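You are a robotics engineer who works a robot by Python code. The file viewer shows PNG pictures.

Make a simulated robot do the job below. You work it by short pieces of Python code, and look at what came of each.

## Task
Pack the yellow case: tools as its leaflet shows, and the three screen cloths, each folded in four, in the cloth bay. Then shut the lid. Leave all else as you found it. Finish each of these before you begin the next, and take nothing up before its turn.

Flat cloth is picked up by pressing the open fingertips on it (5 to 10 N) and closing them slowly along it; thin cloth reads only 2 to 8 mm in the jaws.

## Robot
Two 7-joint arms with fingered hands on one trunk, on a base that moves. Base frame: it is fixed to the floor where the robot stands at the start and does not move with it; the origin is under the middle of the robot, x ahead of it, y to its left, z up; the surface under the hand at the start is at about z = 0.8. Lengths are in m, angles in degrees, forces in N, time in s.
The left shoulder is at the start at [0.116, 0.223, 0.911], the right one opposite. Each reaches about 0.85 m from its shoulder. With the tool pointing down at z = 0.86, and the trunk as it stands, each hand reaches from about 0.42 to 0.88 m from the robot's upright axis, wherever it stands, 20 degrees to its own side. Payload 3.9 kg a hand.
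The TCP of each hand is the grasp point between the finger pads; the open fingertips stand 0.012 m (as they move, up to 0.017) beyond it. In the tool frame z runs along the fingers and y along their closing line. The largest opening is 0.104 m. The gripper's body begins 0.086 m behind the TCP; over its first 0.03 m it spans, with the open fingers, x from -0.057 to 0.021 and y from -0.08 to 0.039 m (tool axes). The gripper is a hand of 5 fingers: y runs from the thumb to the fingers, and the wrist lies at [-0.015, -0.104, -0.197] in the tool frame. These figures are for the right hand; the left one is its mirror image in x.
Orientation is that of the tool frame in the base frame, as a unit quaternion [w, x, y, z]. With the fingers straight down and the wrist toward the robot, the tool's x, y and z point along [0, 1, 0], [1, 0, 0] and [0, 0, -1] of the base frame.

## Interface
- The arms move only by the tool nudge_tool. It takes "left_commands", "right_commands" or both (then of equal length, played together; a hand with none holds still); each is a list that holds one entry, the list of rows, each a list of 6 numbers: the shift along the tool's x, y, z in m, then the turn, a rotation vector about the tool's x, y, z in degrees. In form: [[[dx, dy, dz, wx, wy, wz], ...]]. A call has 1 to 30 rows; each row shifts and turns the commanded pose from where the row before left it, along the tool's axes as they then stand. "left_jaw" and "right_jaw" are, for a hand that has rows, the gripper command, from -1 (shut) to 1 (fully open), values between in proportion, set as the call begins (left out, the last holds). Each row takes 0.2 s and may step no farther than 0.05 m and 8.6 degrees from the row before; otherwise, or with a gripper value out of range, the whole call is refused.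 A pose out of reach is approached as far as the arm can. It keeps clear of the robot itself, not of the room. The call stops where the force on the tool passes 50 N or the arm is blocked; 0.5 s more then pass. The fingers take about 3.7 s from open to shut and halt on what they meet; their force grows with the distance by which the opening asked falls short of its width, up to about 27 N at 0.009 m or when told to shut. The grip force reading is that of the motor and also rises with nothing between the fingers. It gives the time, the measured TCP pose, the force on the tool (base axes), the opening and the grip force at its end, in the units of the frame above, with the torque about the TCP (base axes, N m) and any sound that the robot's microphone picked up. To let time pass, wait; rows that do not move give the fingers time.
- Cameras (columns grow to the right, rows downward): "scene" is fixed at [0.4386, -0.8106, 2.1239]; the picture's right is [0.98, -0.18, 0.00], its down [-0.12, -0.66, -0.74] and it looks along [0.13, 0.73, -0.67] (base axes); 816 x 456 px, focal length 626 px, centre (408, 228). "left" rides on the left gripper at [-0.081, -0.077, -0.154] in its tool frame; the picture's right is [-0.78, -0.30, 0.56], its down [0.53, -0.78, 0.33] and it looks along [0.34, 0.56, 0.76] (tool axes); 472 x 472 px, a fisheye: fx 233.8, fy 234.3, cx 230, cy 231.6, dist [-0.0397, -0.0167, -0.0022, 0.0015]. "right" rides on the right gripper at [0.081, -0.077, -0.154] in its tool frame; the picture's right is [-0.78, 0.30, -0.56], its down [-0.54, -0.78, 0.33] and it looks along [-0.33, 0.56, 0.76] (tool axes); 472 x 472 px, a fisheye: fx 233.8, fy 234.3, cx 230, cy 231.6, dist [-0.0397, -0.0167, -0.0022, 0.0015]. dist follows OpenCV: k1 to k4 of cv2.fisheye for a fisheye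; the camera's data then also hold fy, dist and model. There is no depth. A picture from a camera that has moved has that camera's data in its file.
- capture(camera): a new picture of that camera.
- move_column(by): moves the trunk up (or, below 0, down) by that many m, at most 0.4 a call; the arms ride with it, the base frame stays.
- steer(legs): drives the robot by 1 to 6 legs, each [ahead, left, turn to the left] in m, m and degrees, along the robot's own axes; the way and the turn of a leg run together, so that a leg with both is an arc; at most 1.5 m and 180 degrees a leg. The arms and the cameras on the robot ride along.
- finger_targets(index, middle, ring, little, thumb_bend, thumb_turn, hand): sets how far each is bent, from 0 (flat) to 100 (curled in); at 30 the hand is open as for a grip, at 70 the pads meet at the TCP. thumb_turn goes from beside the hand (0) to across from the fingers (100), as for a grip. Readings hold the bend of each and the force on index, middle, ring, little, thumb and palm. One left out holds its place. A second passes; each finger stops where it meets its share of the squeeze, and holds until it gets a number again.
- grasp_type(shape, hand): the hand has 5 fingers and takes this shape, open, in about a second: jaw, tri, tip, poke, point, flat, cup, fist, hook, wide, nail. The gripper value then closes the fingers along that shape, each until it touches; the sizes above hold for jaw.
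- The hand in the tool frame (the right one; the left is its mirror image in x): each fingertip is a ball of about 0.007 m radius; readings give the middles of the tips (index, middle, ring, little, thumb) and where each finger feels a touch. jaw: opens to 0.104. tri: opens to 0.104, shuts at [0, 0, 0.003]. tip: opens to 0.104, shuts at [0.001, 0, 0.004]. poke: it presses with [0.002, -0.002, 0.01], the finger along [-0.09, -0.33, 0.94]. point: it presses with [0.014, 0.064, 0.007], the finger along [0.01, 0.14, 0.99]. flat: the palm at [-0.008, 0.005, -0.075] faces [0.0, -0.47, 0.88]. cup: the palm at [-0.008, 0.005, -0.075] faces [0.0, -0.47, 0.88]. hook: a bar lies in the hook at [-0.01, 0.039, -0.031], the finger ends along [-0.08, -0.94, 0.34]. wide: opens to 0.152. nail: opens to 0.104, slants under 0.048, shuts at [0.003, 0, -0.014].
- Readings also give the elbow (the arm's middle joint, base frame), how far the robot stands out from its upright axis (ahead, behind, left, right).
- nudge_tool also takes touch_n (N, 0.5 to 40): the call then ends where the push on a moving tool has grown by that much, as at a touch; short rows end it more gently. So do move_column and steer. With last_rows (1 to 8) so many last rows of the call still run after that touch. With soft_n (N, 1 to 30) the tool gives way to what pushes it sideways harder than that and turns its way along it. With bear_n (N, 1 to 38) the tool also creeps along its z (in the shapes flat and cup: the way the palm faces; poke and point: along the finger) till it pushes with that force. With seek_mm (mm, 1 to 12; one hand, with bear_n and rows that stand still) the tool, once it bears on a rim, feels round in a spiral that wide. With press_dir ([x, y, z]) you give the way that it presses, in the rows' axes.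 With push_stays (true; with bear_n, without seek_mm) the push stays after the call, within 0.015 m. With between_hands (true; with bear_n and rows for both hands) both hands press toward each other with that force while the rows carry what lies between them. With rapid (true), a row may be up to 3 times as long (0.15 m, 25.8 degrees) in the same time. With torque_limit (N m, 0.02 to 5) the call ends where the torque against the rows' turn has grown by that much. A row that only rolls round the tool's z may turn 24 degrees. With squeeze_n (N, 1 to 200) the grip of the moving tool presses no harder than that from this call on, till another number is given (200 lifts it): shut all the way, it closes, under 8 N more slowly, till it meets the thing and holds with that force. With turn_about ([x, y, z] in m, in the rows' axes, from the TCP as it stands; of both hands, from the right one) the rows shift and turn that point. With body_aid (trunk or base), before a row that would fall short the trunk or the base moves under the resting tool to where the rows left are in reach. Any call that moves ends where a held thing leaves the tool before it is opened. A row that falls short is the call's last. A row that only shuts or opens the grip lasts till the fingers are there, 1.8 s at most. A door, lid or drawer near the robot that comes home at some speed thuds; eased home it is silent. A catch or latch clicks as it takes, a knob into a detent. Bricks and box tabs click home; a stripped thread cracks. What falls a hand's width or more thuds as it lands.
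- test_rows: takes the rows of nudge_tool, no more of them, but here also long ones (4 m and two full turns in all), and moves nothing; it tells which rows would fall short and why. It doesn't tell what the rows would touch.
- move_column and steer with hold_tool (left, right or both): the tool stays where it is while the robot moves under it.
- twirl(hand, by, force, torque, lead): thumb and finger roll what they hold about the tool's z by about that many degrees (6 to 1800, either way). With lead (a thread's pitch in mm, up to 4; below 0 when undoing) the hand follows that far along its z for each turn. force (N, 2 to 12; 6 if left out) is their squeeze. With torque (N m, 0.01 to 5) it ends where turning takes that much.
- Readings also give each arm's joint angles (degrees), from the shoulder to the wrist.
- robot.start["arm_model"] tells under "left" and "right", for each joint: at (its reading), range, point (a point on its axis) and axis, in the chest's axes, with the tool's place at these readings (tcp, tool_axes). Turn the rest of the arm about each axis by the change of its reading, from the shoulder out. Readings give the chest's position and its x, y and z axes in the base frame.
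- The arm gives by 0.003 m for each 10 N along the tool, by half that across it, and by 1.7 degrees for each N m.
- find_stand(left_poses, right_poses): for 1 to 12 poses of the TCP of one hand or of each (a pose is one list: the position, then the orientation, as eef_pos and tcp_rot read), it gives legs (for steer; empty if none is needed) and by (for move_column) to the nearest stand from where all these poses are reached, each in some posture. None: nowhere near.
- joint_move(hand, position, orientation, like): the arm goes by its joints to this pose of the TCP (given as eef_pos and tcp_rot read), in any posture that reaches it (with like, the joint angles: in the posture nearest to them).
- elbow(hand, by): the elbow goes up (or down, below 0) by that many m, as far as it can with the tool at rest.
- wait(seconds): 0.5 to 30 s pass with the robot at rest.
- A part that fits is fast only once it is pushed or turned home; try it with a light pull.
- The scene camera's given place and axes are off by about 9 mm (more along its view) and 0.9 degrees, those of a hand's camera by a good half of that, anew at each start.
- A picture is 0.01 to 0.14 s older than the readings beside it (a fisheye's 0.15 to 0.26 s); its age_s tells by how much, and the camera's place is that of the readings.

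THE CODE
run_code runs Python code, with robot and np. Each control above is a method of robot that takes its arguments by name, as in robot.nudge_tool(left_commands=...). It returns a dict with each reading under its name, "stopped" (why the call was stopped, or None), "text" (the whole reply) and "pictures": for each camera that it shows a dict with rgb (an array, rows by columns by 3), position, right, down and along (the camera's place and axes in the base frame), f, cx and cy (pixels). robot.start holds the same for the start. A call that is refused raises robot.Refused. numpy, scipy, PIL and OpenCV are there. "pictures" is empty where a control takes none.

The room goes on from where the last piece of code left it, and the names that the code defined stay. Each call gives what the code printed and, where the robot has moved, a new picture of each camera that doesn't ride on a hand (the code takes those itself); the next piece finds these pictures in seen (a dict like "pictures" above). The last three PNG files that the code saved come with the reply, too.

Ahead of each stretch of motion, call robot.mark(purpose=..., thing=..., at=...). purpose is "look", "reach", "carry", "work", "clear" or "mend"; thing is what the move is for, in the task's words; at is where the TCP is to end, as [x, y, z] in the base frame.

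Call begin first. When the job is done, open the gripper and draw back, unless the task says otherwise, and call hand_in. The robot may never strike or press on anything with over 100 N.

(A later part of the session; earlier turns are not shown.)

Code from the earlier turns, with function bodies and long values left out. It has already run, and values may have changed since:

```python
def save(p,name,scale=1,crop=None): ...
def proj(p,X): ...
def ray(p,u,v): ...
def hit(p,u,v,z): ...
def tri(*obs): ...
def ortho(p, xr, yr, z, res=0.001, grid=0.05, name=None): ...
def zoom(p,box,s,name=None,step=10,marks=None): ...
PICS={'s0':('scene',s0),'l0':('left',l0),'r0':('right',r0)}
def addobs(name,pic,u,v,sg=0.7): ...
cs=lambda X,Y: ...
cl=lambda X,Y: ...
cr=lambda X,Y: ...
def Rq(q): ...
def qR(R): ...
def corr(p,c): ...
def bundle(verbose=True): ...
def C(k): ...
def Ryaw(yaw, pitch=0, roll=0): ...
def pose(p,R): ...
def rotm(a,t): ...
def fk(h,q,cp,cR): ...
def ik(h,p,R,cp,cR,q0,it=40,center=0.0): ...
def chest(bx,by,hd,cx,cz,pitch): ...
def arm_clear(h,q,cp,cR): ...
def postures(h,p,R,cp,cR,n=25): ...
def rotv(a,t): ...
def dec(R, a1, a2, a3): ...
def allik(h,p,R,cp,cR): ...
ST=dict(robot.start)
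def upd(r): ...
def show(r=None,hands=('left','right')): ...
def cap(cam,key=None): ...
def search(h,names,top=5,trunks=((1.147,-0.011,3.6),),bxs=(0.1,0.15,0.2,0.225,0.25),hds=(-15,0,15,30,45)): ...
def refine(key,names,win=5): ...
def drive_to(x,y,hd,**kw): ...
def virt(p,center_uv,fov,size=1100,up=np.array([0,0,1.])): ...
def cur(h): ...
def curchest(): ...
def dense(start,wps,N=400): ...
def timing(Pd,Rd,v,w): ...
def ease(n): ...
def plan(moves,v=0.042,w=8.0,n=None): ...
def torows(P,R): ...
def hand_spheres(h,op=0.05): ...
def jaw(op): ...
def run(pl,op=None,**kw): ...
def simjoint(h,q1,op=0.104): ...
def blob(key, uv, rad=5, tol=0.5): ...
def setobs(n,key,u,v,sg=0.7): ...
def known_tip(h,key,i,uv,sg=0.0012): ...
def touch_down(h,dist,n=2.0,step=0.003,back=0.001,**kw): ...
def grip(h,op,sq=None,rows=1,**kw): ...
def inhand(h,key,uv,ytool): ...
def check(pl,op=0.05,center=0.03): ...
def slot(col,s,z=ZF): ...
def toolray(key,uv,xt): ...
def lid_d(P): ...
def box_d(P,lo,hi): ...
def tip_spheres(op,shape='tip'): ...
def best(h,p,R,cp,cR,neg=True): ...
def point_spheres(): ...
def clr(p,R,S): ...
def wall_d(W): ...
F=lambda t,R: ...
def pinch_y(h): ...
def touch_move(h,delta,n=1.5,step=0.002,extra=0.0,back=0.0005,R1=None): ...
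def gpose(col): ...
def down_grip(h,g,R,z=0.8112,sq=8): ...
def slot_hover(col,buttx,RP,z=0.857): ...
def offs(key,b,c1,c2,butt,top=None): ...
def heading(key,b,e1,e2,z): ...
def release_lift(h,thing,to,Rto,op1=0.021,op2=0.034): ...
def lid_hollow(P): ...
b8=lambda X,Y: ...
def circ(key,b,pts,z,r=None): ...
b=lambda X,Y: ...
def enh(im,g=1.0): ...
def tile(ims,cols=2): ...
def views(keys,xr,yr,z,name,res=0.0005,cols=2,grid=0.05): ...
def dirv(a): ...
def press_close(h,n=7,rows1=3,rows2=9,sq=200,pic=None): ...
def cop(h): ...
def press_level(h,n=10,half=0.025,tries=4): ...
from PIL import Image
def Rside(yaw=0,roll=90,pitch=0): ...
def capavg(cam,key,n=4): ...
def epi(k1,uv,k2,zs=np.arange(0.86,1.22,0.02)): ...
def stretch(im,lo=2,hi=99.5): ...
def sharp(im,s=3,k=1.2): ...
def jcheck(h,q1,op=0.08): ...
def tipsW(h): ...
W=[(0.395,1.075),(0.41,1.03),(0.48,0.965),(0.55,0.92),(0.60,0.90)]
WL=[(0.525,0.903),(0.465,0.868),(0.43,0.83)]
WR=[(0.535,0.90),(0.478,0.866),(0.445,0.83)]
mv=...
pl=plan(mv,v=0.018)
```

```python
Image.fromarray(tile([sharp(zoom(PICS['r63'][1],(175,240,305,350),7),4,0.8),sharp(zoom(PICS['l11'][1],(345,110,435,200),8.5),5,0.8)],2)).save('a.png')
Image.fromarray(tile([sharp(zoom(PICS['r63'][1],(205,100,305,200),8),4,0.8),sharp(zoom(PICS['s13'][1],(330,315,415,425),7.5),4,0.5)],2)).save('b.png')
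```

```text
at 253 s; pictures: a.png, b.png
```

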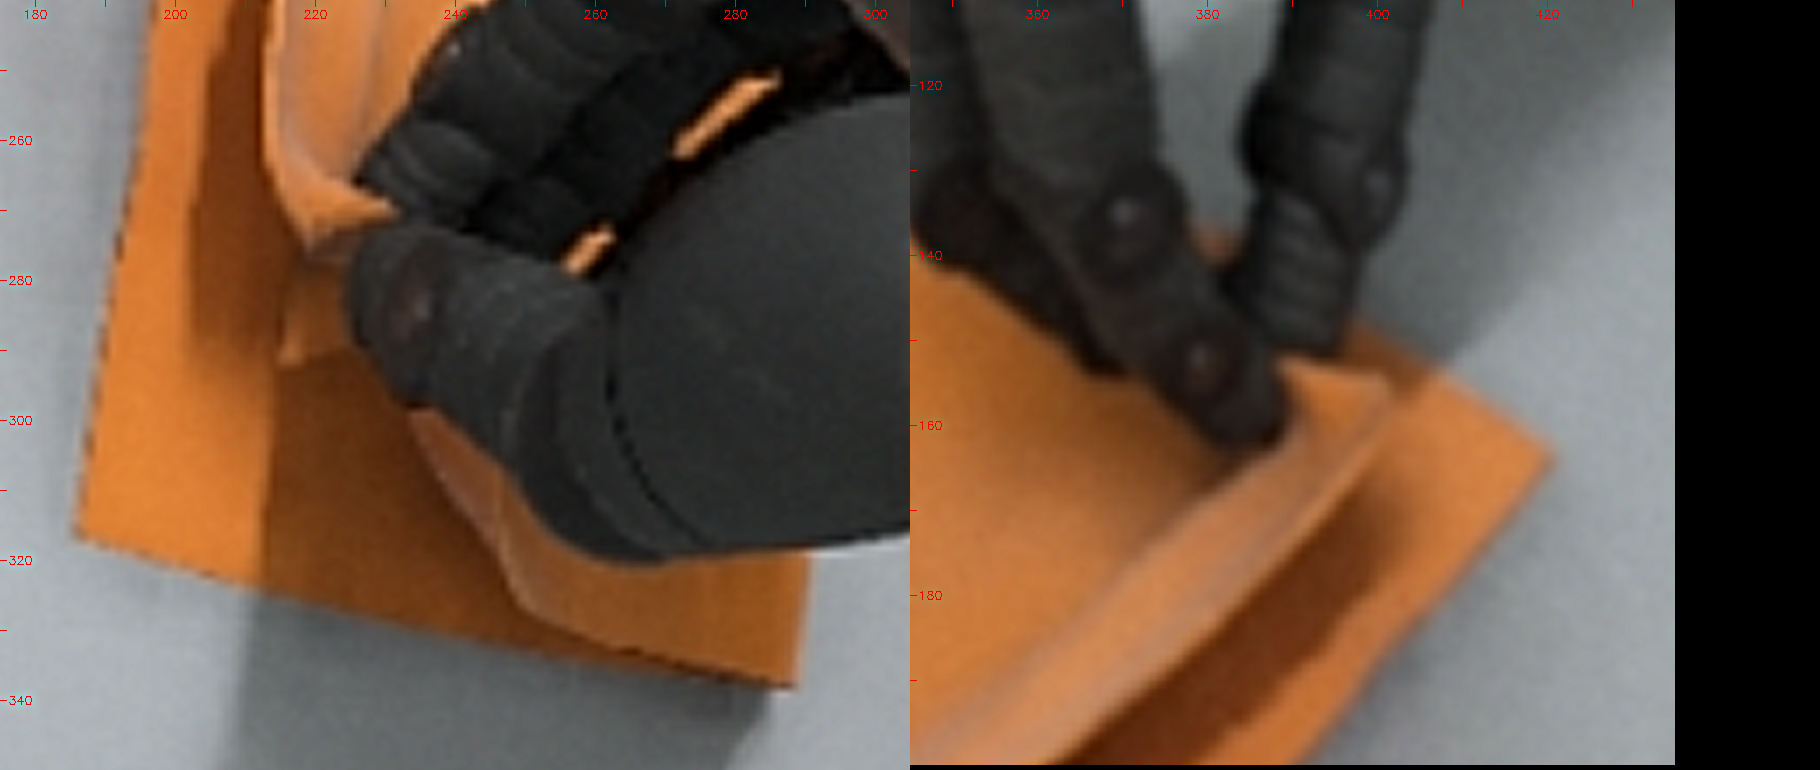

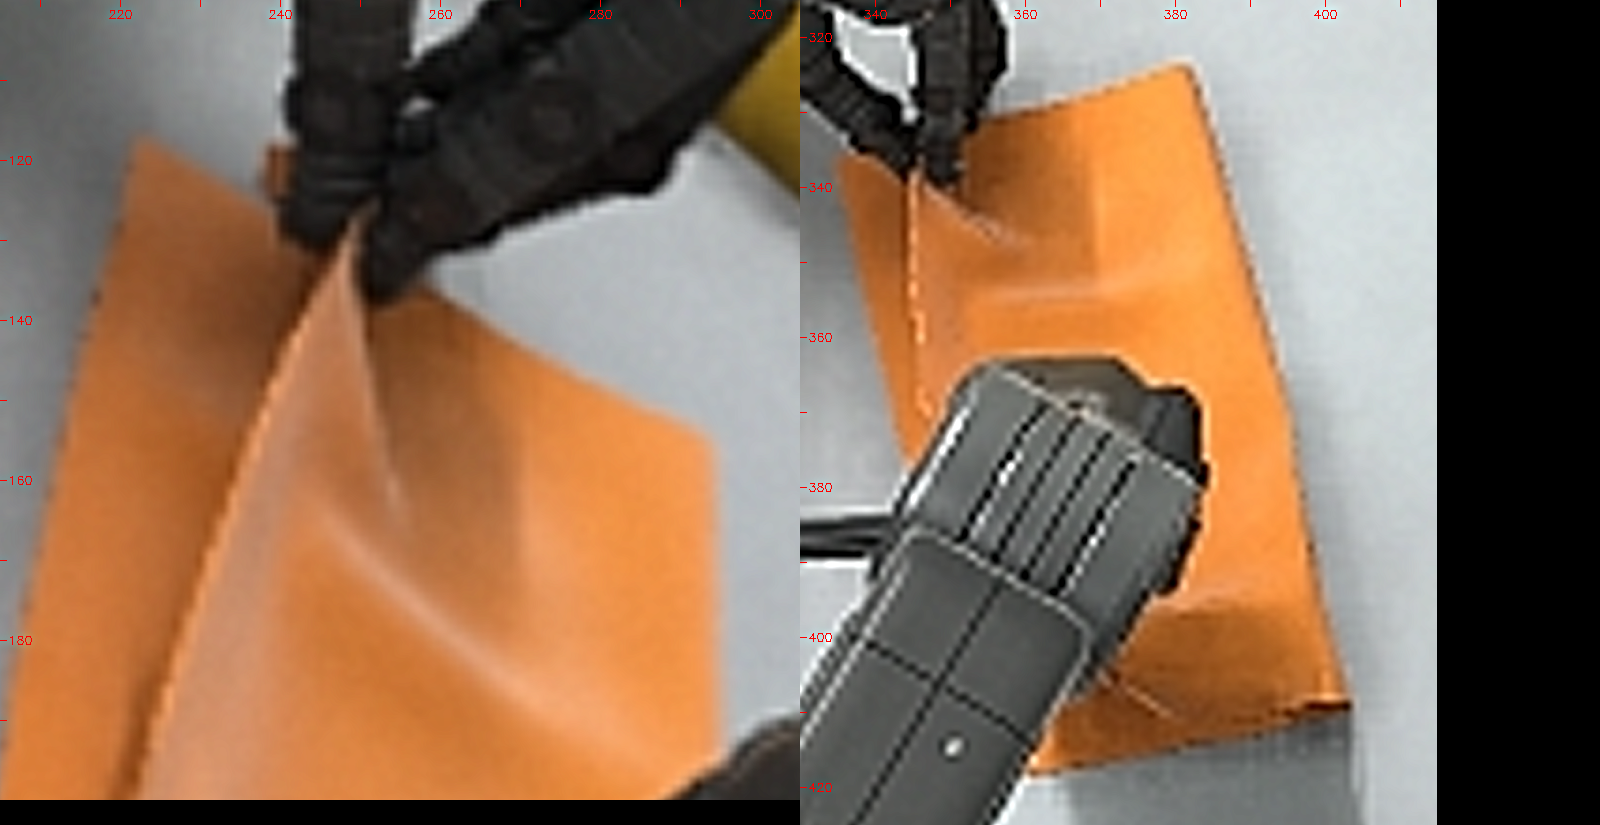

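```python
pl=plan({'right':[([0.437,0.056,0.821],Ryaw(85))],'left':[([0.421,0.255,0.822],Ryaw(-5,-12,-6))]},v=0.008,n=2)
r=run(pl)
robot.mark(purpose='clear',thing='orange screen cloth',at=[0.45,-0.04,1.0])
r=upd(robot.nudge_tool(left_commands=[[[0]*6]*4],right_commands=[[[0]*6]*4],left_jaw=jaw(0.026),right_jaw=jaw(0.026))); show(r)
cap('right','r64');cap('left','l12')
pl=plan({'right':[([0.437,0.054,0.87],Ryaw(85)),([0.46,-0.04,1.0],Ryaw(65))],'left':[([0.418,0.256,0.87],Ryaw(-12,-10,-5)),([0.47,0.17,0.92],Ryaw(-80))]},v=0.03)
if check(pl,0.05):
    r=run(pl,op={'left':0.05,'right':0.05}); show(r)
    capavg('left','l13',2); capavg('right','r65',2); cap('scene','s14')
    views(['s14','r65','l13'],(0.33,0.62),(-0.02,0.34),0.805,'a.png',res=0.0006,cols=3)
    Image.fromarray(tile([zoom(PICS[k][1],(0,0,472,472),2,step=0) for k in ['l13','r65']],2)).save('b.png')
```

```text
t 255.2 stopped None base [0.035, 0.1757, 1.2] chest [0.0234, 0.1723, 1.1478]
left [0.4212, 0.2556, 0.8222] yaw -3.4 z [ 0.2  -0.12 -0.97] F [0.1, 0.6, -0.4] open 0.0263 gf 0.1 ff [0.0, 0.1, 0.0, 0.0, 0.0, 0.0] 
   q [77.9, 38.9, -110.5, 133.3, 9.6, -81.1, 106.9] elb [0.309, 0.593, 1.067]
right [0.4377, 0.0558, 0.8207] yaw 85.2 z [ 0.   -0.01 -1.  ] F [0.1, -0.2, 0.3] open 0.0263 gf 0.1 ff [0.1, 0.1, 0.1, 0.0, 0.0, 0.0] 
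   q [70.3, 52.6, -84.1, 109.6, 92.4, -50.9, -34.9] elb [0.27, -0.293, 1.063]
right rows 12 ok True jmargin 29 arm-lid 0.452 hand-lid 0.378 (row 0) zmin 0.808 wall 0.419 elbz 1.06 q [84.0, 67.0, -68.0, 113.0, 103.0, -68.0, -19.0] elb [ 0.21 -0.34  1.13]
left rows 12 ok True jmargin 6 arm-lid 0.226 hand-lid 0.212 (row 0) zmin 0.804 wall 0.416 elbz 1.06 q [97.0, 31.0, -99.0, 103.0, 100.0, -46.0, -14.0] elb [0.34 0.55 1.16]
test: every row is in reach
t 258.8 stopped None base [0.035, 0.1757, 1.2] chest [0.0237, 0.1715, 1.1478]
left [0.471, 0.1705, 0.9198] yaw -80.0 z [-0.  0. -1.] F [0.2, 0.4, -0.4] open 0.0481 gf 0.1 ff [0.1, 0.0, 0.0, 0.1, 0.1, 0.1] 
   q [104.2, 28.9, -108.7, 102.2, 106.3, -38.9, -15.9] elb [0.347, 0.544, 1.195]
right [0.4608, -0.0413, 0.9999] yaw 65.0 z [-0.    0.01 -1.  ] F [-0.1, -0.2, 0.2] open 0.0486 gf 0.1 ff [0.0, 0.0, 0.0, 0.1, 0.0, 0.0] 
   q [87.7, 68.4, -73.3, 113.8, 105.1, -66.0, -19.9] elb [0.211, -0.3439, 1.138]
at 259 s; pictures: scene, a.png, b.png
```

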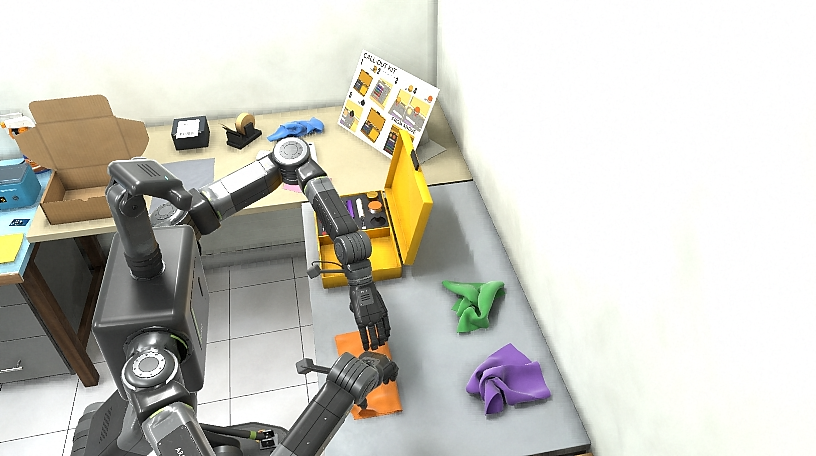

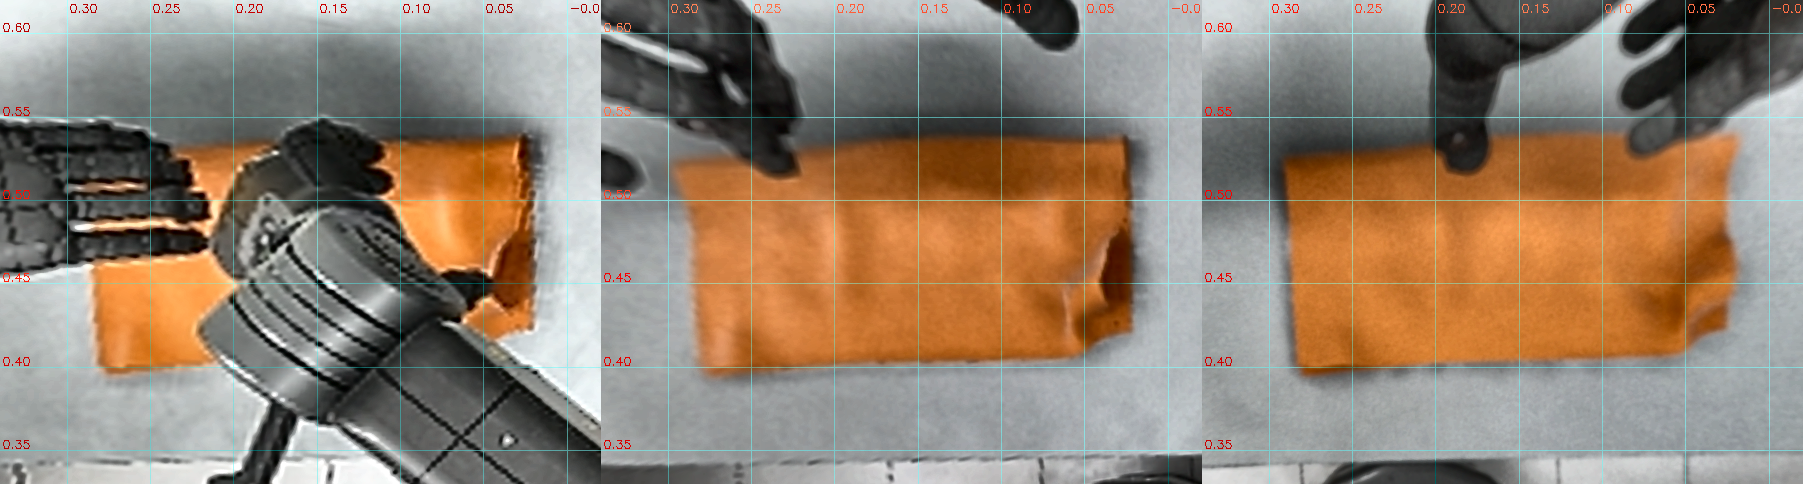

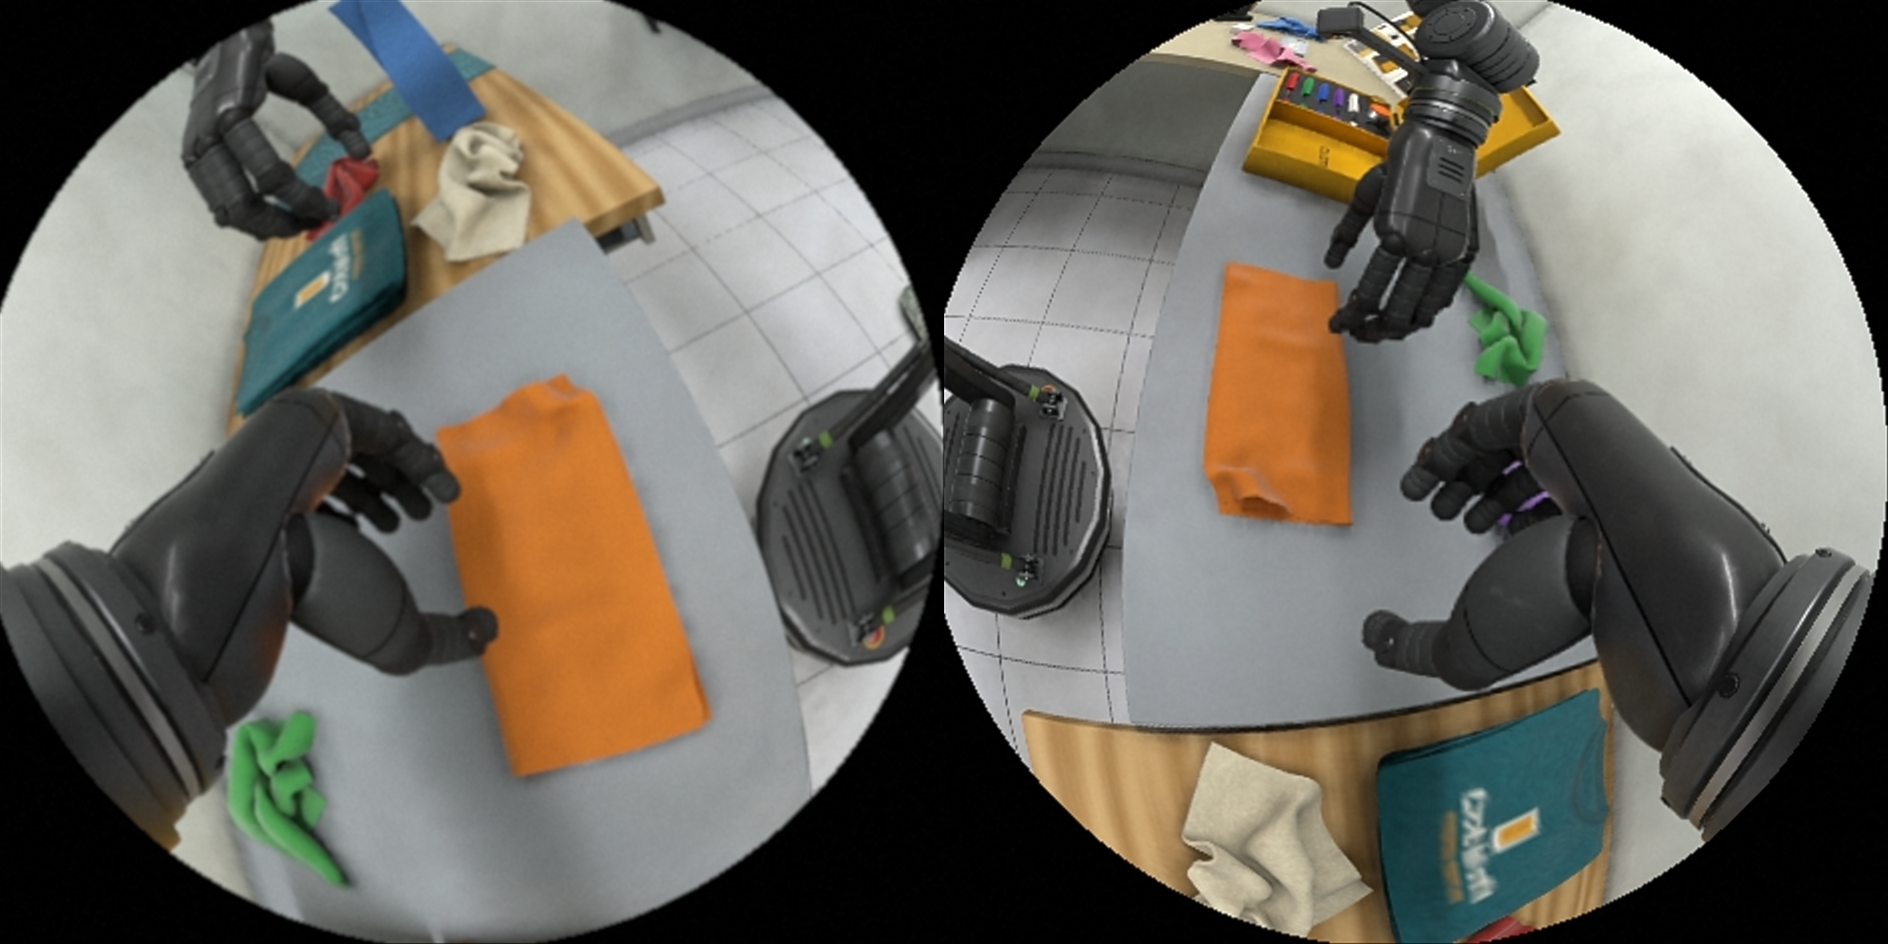

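```python
capavg('right','r65',4); capavg('left','l13',4)
Image.fromarray(tile([sharp(stretch(zoom(PICS['r65'][1],(120,205,215,275),10),1,99.9),5,0.8),sharp(zoom(PICS['l13'][1],(210,175,315,245),9),5,0.8)],2)).save('a.png')
Image.fromarray(tile([sharp(zoom(PICS['r64'][1],(175,240,305,350),7),4,0.8),sharp(zoom(PICS['l12'][1],(345,110,435,200),8.5),5,0.8)],2)).save('b.png')
```

```text
at 259 s; pictures: a.png, b.png
```

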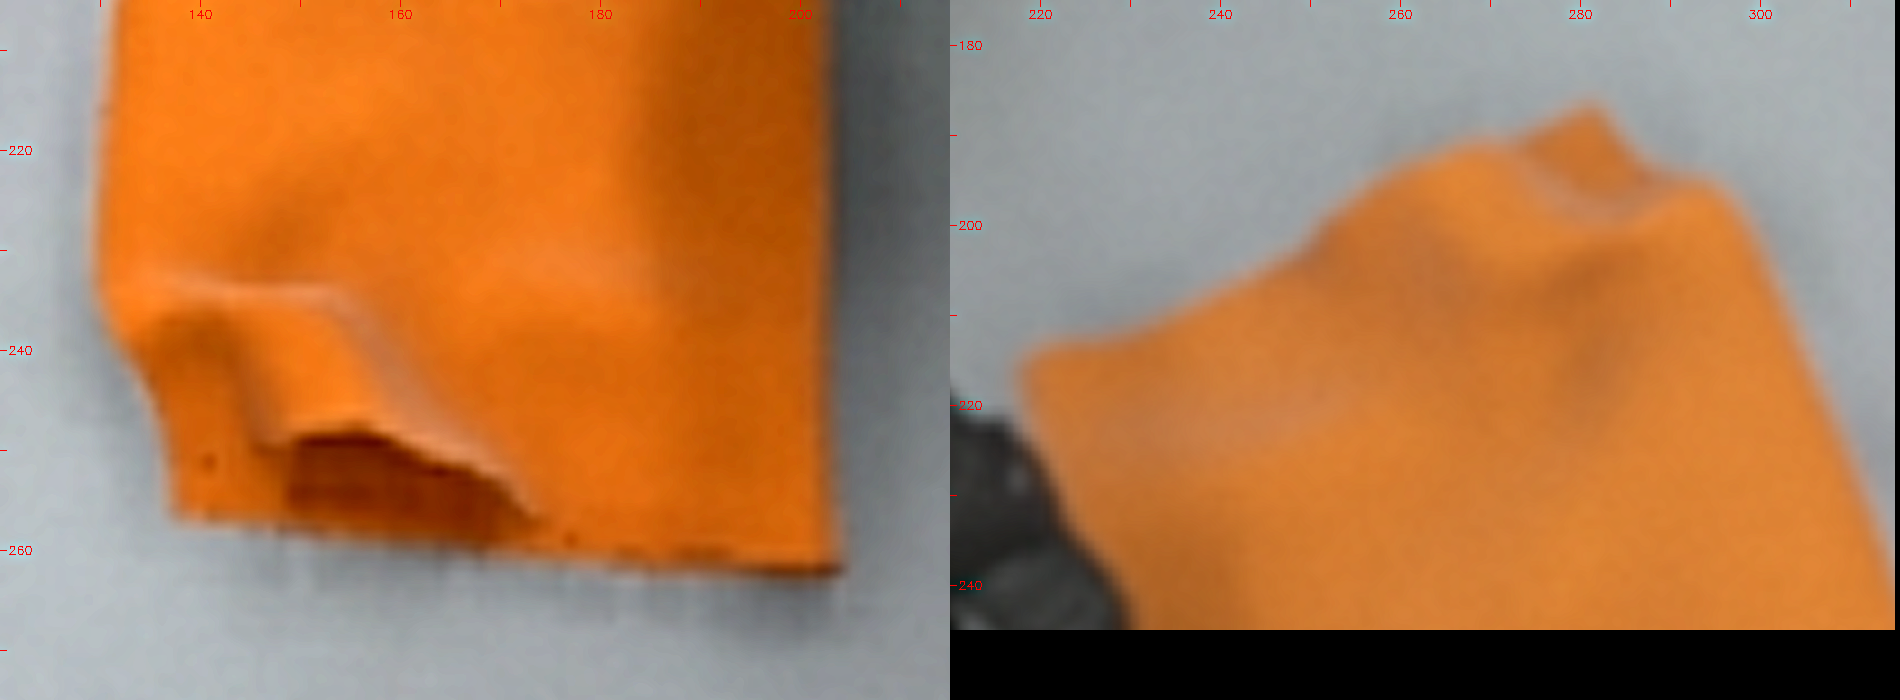

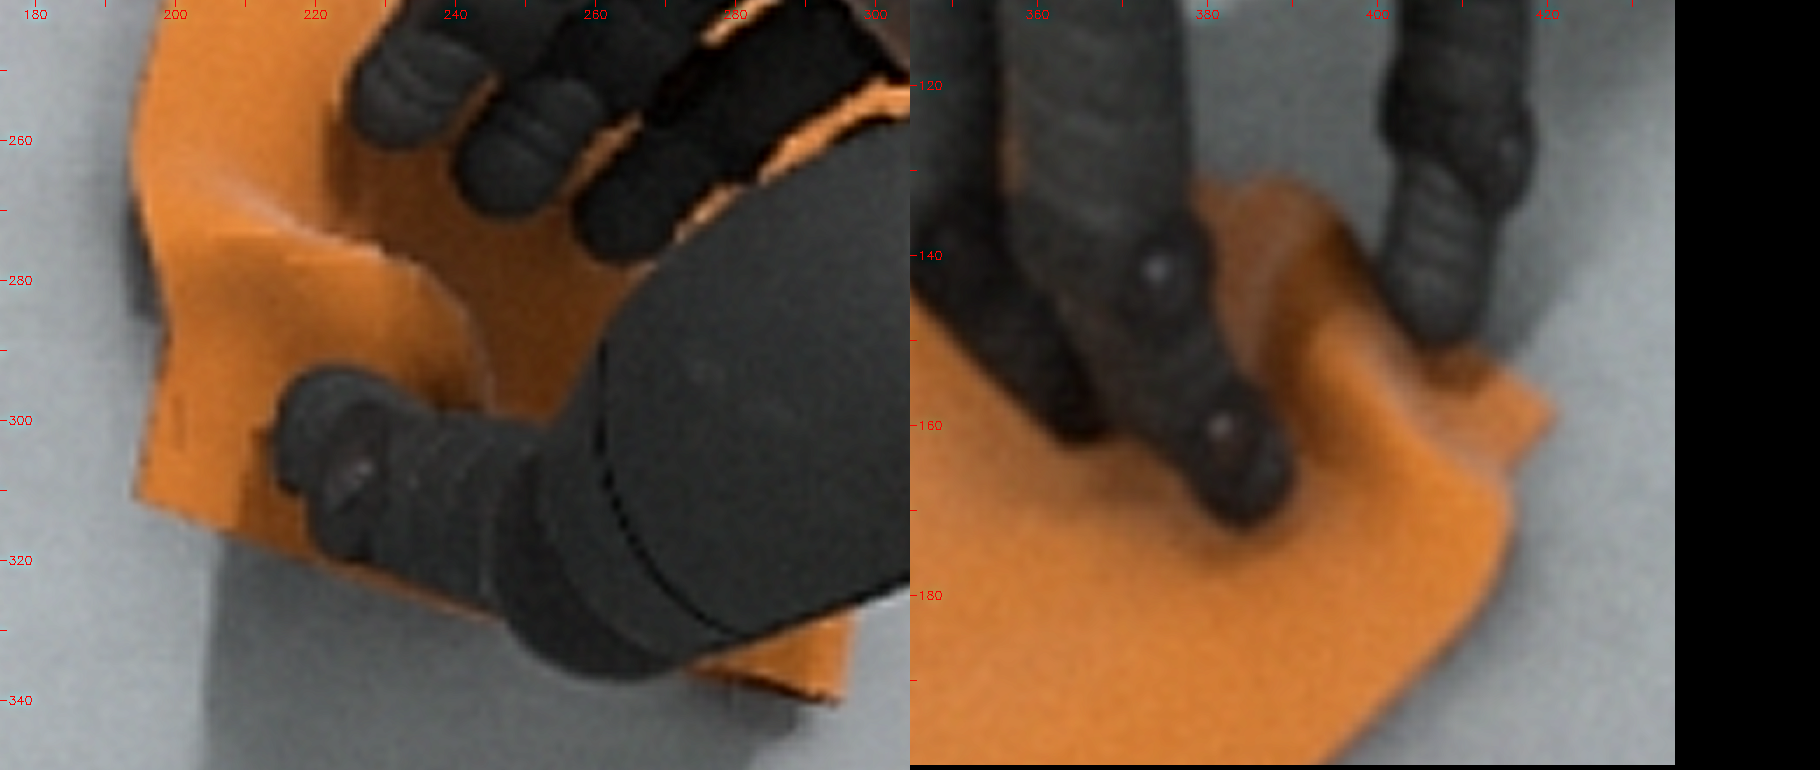

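```python
print('rest torque',ST['left_torque'],ST['left_force'])
Rg=Ryaw(-86.5,0.5,0); G=np.array([0.467,0.154,0.822])
robot.mark(purpose='reach',thing='orange screen cloth',at=[0.467,0.154,0.814])
pl=plan({'left':[(G+[0,0,0.03],Rg),(G,Rg)]},v=0.025)
if check(pl,0.04):
    r=run(pl,op={'left':0.04})
    r=press_level('left',10,0.027); show(r,('left',)); print(r['left_fingertips'],r.get('left_touch'))
    cap('left','l14'); cap('right','r66')
    Image.fromarray(tile([zoom(PICS['l14'][1],(130,170,350,390),4),zoom(PICS['r66'][1],(100,90,260,290),4.4)],2)).save('a.png')
```

```text
rest torque [-0.07, 0.01, 0.0] [0.2, 0.4, -0.4]
left rows 6 ok True jmargin 40 arm-lid 0.206 hand-lid 0.225 (row 6) zmin 0.810 wall 0.415 elbz 1.11 q [87.0, 26.0, -104.0, 95.0, 98.0, -40.0, -26.0] elb [0.35 0.52 1.11]
test: every row is in reach
cop y 0.029 x -0.005 F 6.7 [0.4668 0.1527 0.8127]
cop y -0.002 x 0.002 F 10.8 [0.4669 0.1526 0.813 ]
t 262.6 stopped None base [0.035, 0.1757, 1.2] chest [0.0224, 0.1716, 1.1479]
left [0.4669, 0.1526, 0.813] yaw -86.4 z [ 0.01 -0.01 -1.  ] F [-1.1, 1.7, 10.8] open 0.0393 gf 0.1 ff [0.1, 0.1, 0.1, 0.0, 0.0, 0.0] 
   q [90.2, 23.9, -110.4, 94.1, 102.7, -33.4, -27.7] elb [0.361, 0.518, 1.122]
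[[-0.0061, 0.0275, 0.0042], [0.0103, 0.0268, 0.0047], [0.0276, 0.0278, 0.0001], [0.0426, 0.0296, -0.0126], [0.0, -0.0275, 0.003]] None
at 263 s; pictures: scene, a.png
```

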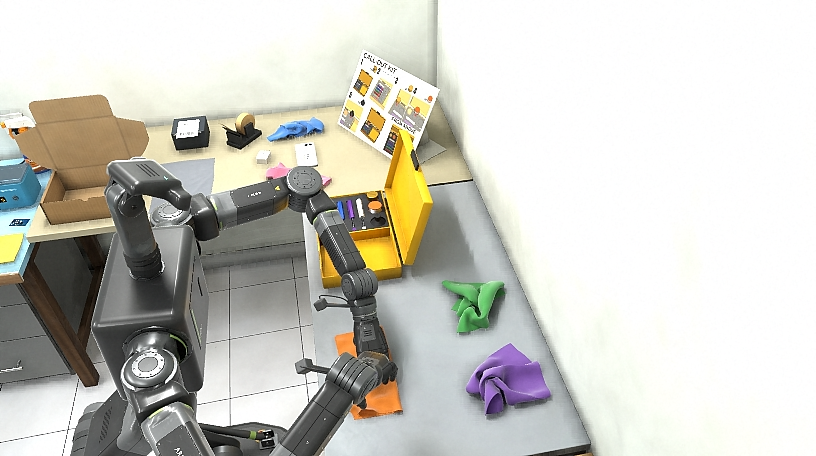

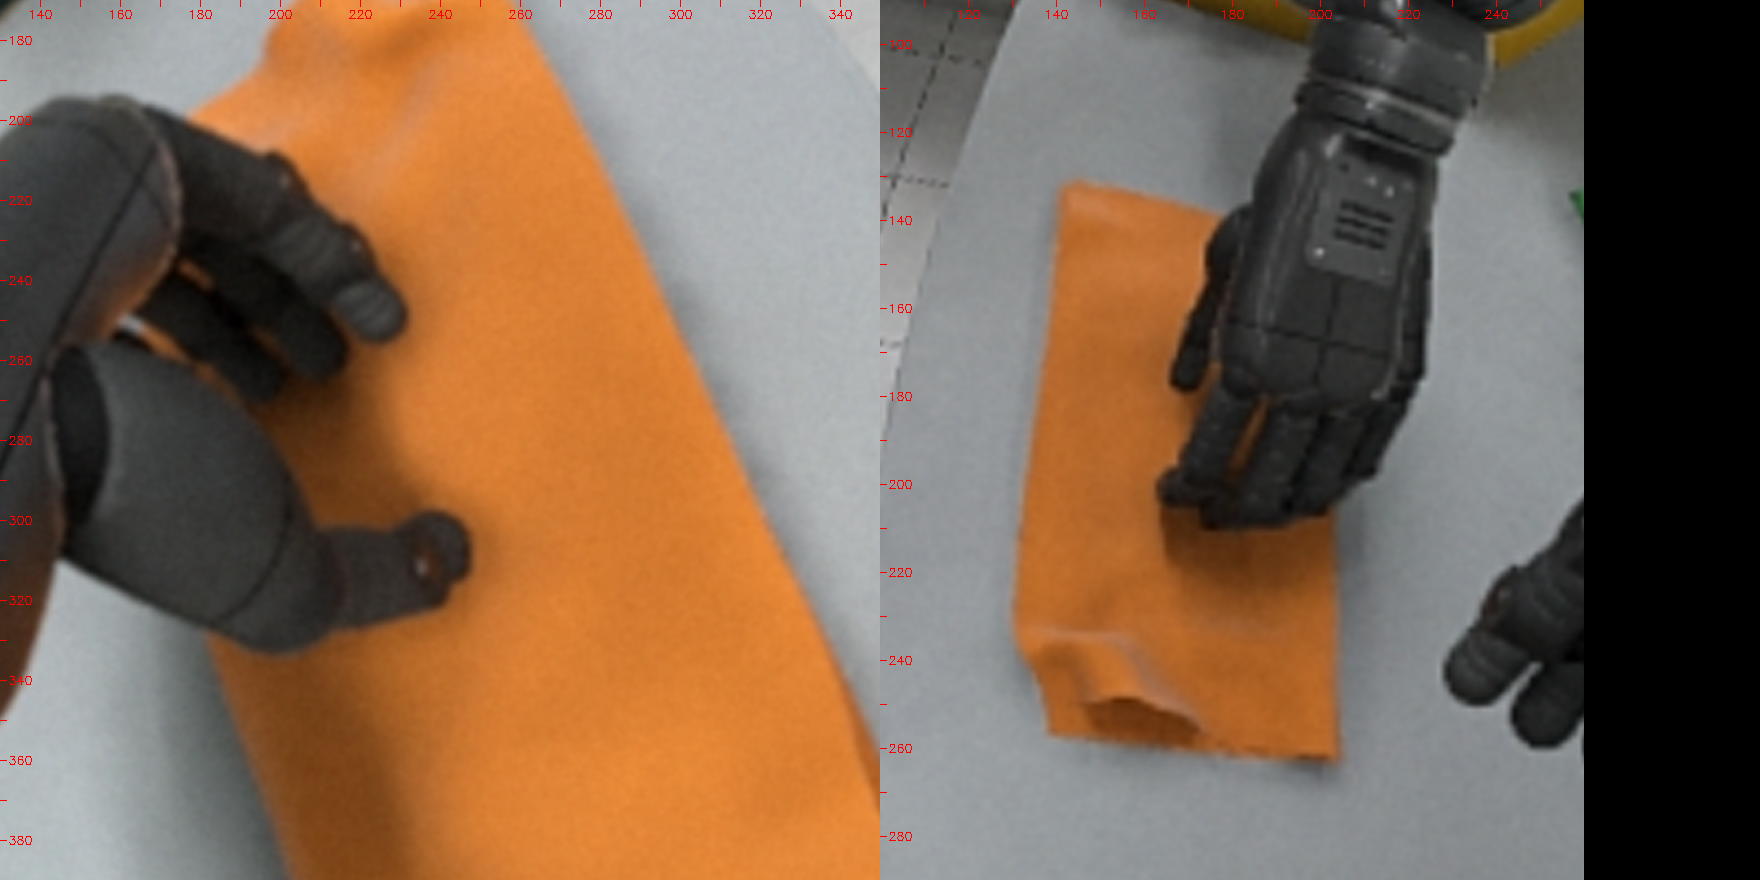

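```python
r=upd(robot.nudge_tool(left_commands=[[[0]*6]*9],left_jaw=-1.0,bear_n=10)); show(r,('left',)); print(r['left_fingertips'],r.get('left_touch'),cop('left'))
cap('left','l15'); cap('right','r67')
Image.fromarray(tile([zoom(PICS['l15'][1],(130,170,350,390),4),zoom(PICS['r67'][1],(100,90,260,290),4.4)],2)).save('a.png')
```

```text
t 266.1 stopped None base [0.035, 0.1757, 1.2] chest [0.0226, 0.1715, 1.1479]
left [0.4676, 0.1522, 0.8139] yaw -86.6 z [ 0.01 -0.01 -1.  ] F [-0.4, 0.8, 10.6] open 0.0 gf 27.4 ff [0.0, 0.0, 0.0, 0.0, 0.1, 0.0] 
   q [90.1, 24.0, -110.1, 94.0, 102.8, -33.5, -28.0] elb [0.361, 0.519, 1.121]
[[-0.0056, 0.0037, 0.0037], [0.0122, 0.0067, 0.0054], [0.0288, 0.0003, 0.0], [0.0433, 0.0018, -0.0119], [0.0004, -0.0104, 0.0042]] None (np.float64(0.005484253883062363), np.float64(0.000949146803855697), np.float64(10.611035571385042))
at 266 s; pictures: scene, a.png
```

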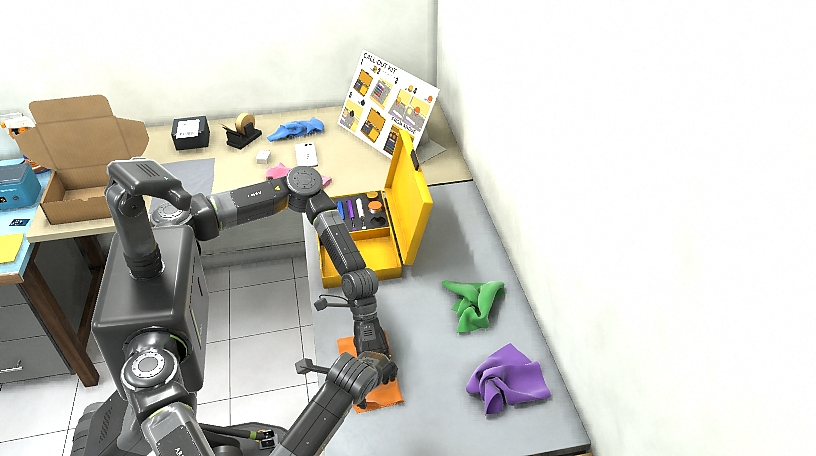

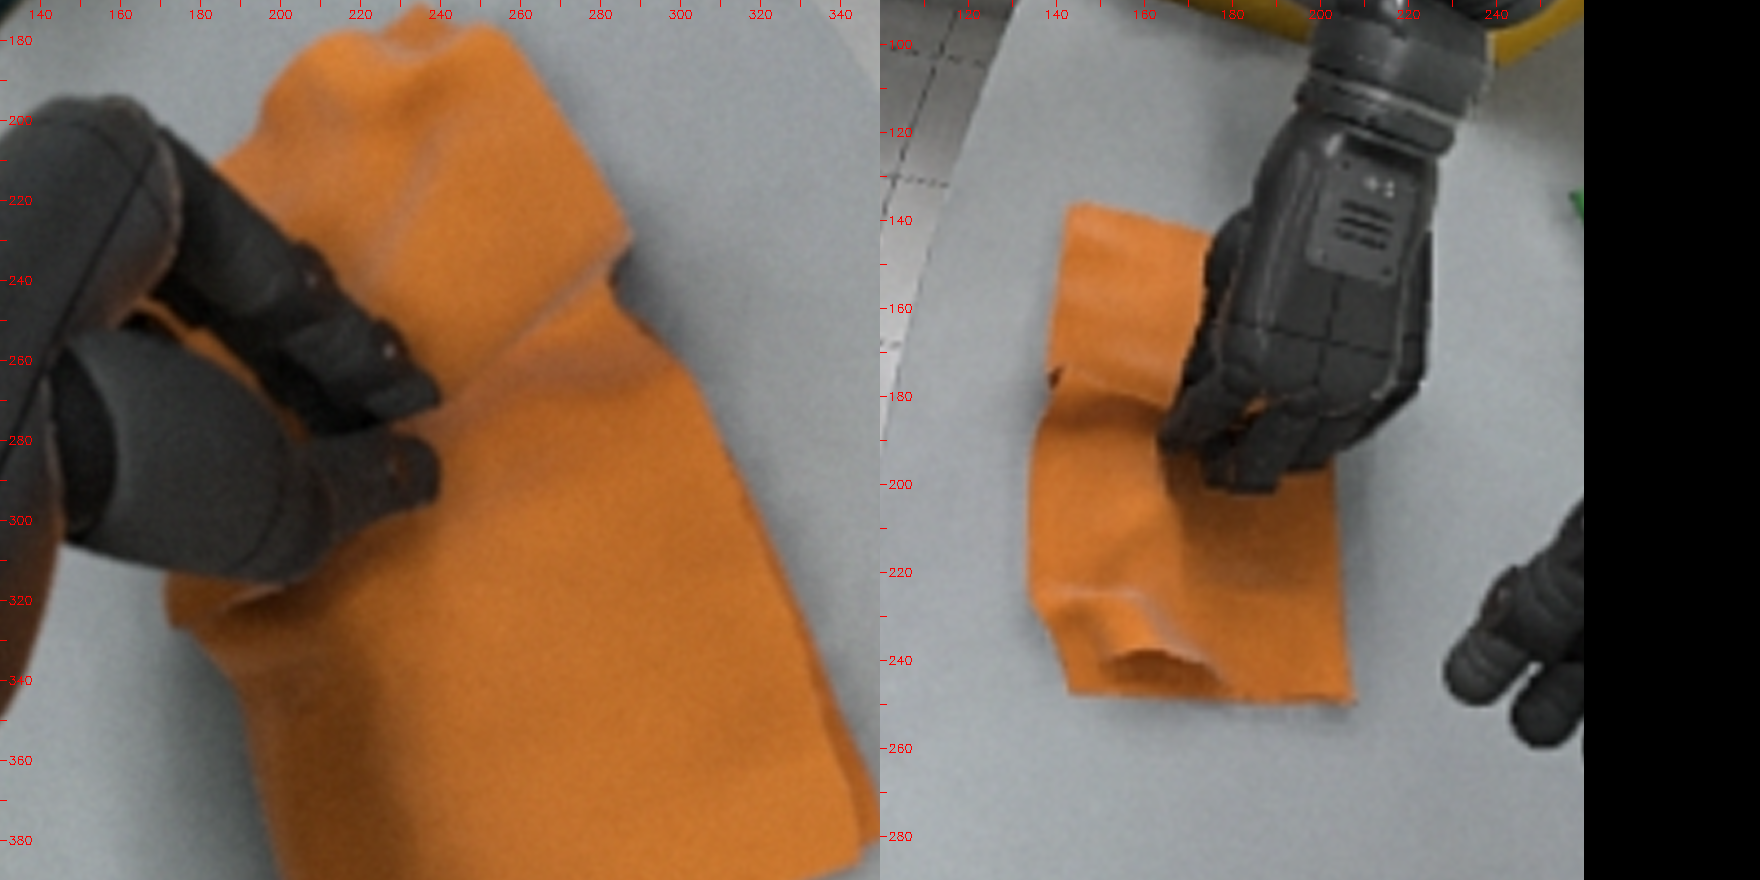

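```python
p,R=cur('left')
robot.mark(purpose='work',thing='orange screen cloth',at=list(map(float,p+[0,0,0.17])))
P=np.array([p+[0,0,z] for z in (0,0.006,0.016,0.03,0.045,0.055)])
r=run({'left':(P,[R]*len(P))}); show(r,('left',))
cap('left','l16'); cap('right','r68')
Image.fromarray(tile([zoom(PICS['l16'][1],(130,170,350,390),4),zoom(PICS['r68'][1],(100,90,260,290),4.4)],2)).save('a.png')
```

```text
t 267.6 stopped None base [0.035, 0.1757, 1.2] chest [0.0237, 0.1714, 1.1478]
left [0.467, 0.1531, 0.8641] yaw -86.6 z [ 0.01 -0.01 -1.  ] F [0.1, 0.3, -0.7] open 0.0 gf 27.2 ff [0.0, 0.1, 0.1, 0.1, 0.0, 0.0] 
   q [95.6, 25.7, -108.0, 97.7, 105.2, -37.2, -25.5] elb [0.358, 0.528, 1.151]
at 268 s; pictures: scene, a.png
```

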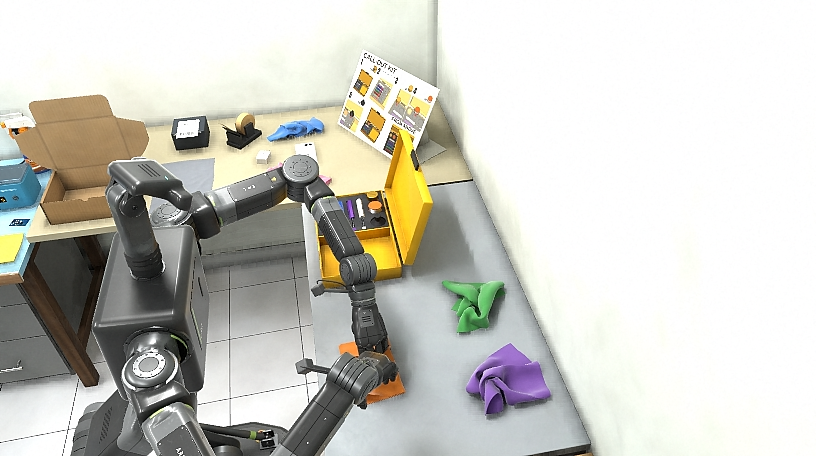

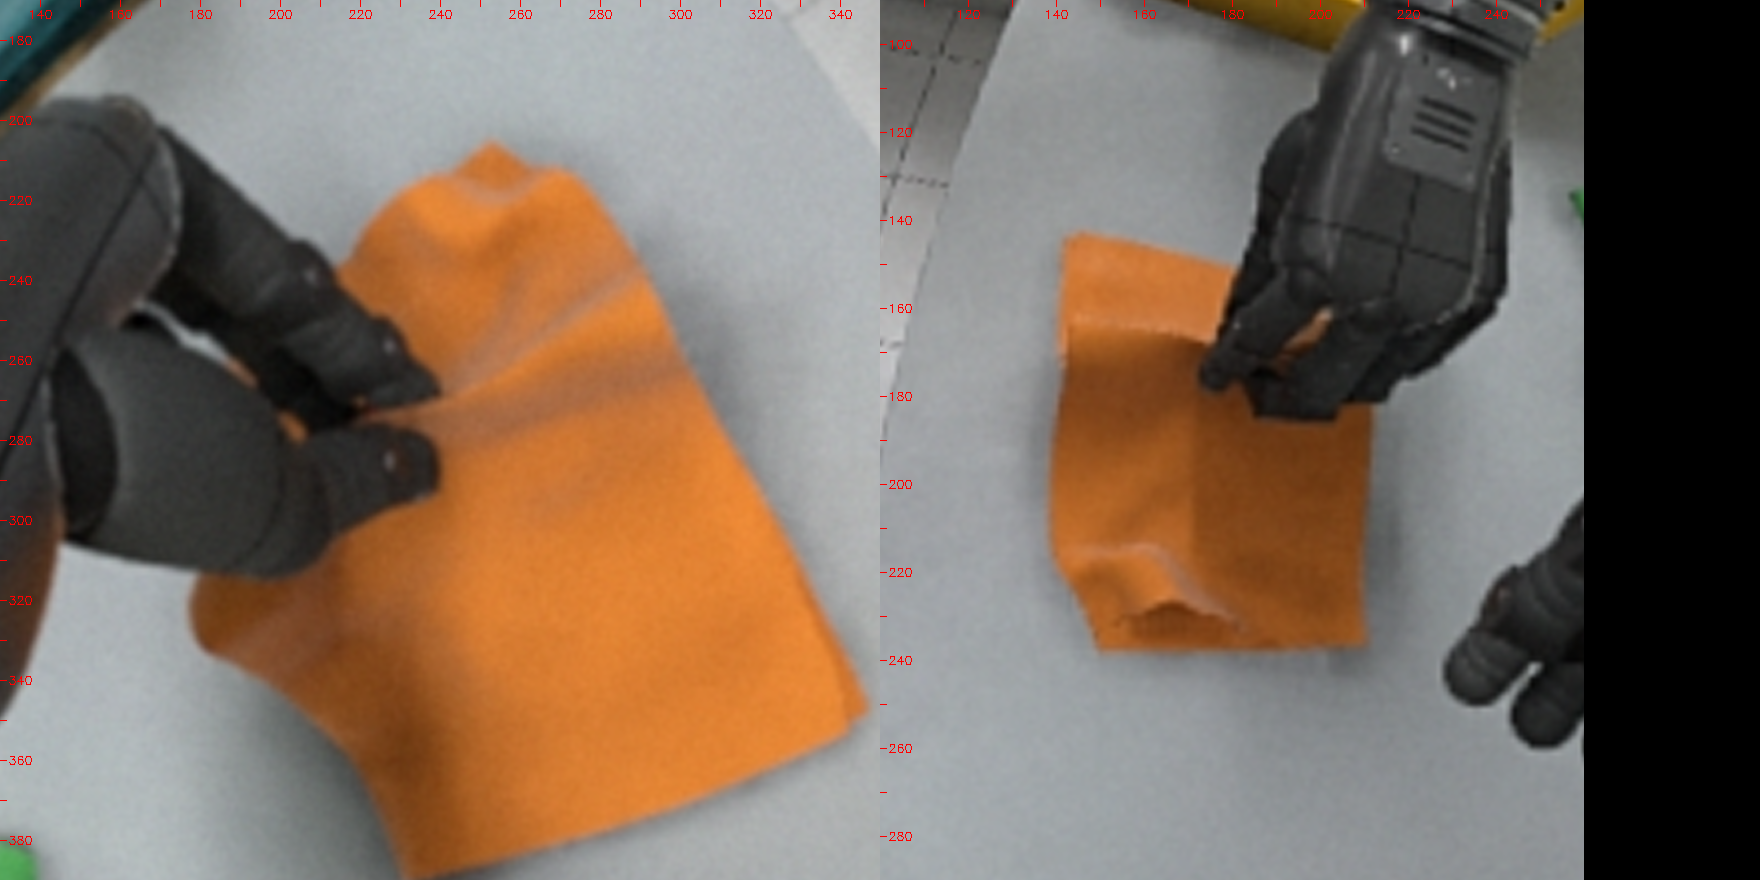

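```python
p,R=cur('left')
pl=plan({'left':[(p+[0,0,0.075],R),(p+[0.005,0.02,0.125],Ryaw(-80))]},v=0.02)
r=run(pl); show(r,('left',))
capavg('left','l17',2); capavg('right','r69',2); cap('scene','s15')
Image.fromarray(tile([zoom(PICS['l17'][1],(150,190,350,390),4.4),zoom(PICS['r69'][1],(140,70,300,270),4.4)],2)).save('a.png')
zoom(PICS['s15'][1],(320,280,420,400),7,'b.png')
```

```text
t 269.7 stopped None base [0.035, 0.1757, 1.2] chest [0.0239, 0.1716, 1.147]
left [0.473, 0.1728, 0.9892] yaw -80.1 z [-0.  0. -1.] F [-0.2, 0.5, -0.4] open 0.0 gf 27.2 ff [0.0, 0.2, 0.0, 0.0, 0.1, 0.0] 
   q [108.5, 30.4, -101.6, 101.6, 111.6, -47.8, -16.1] elb [0.338, 0.551, 1.217]
at 270 s; pictures: scene, a.png, b.png
```

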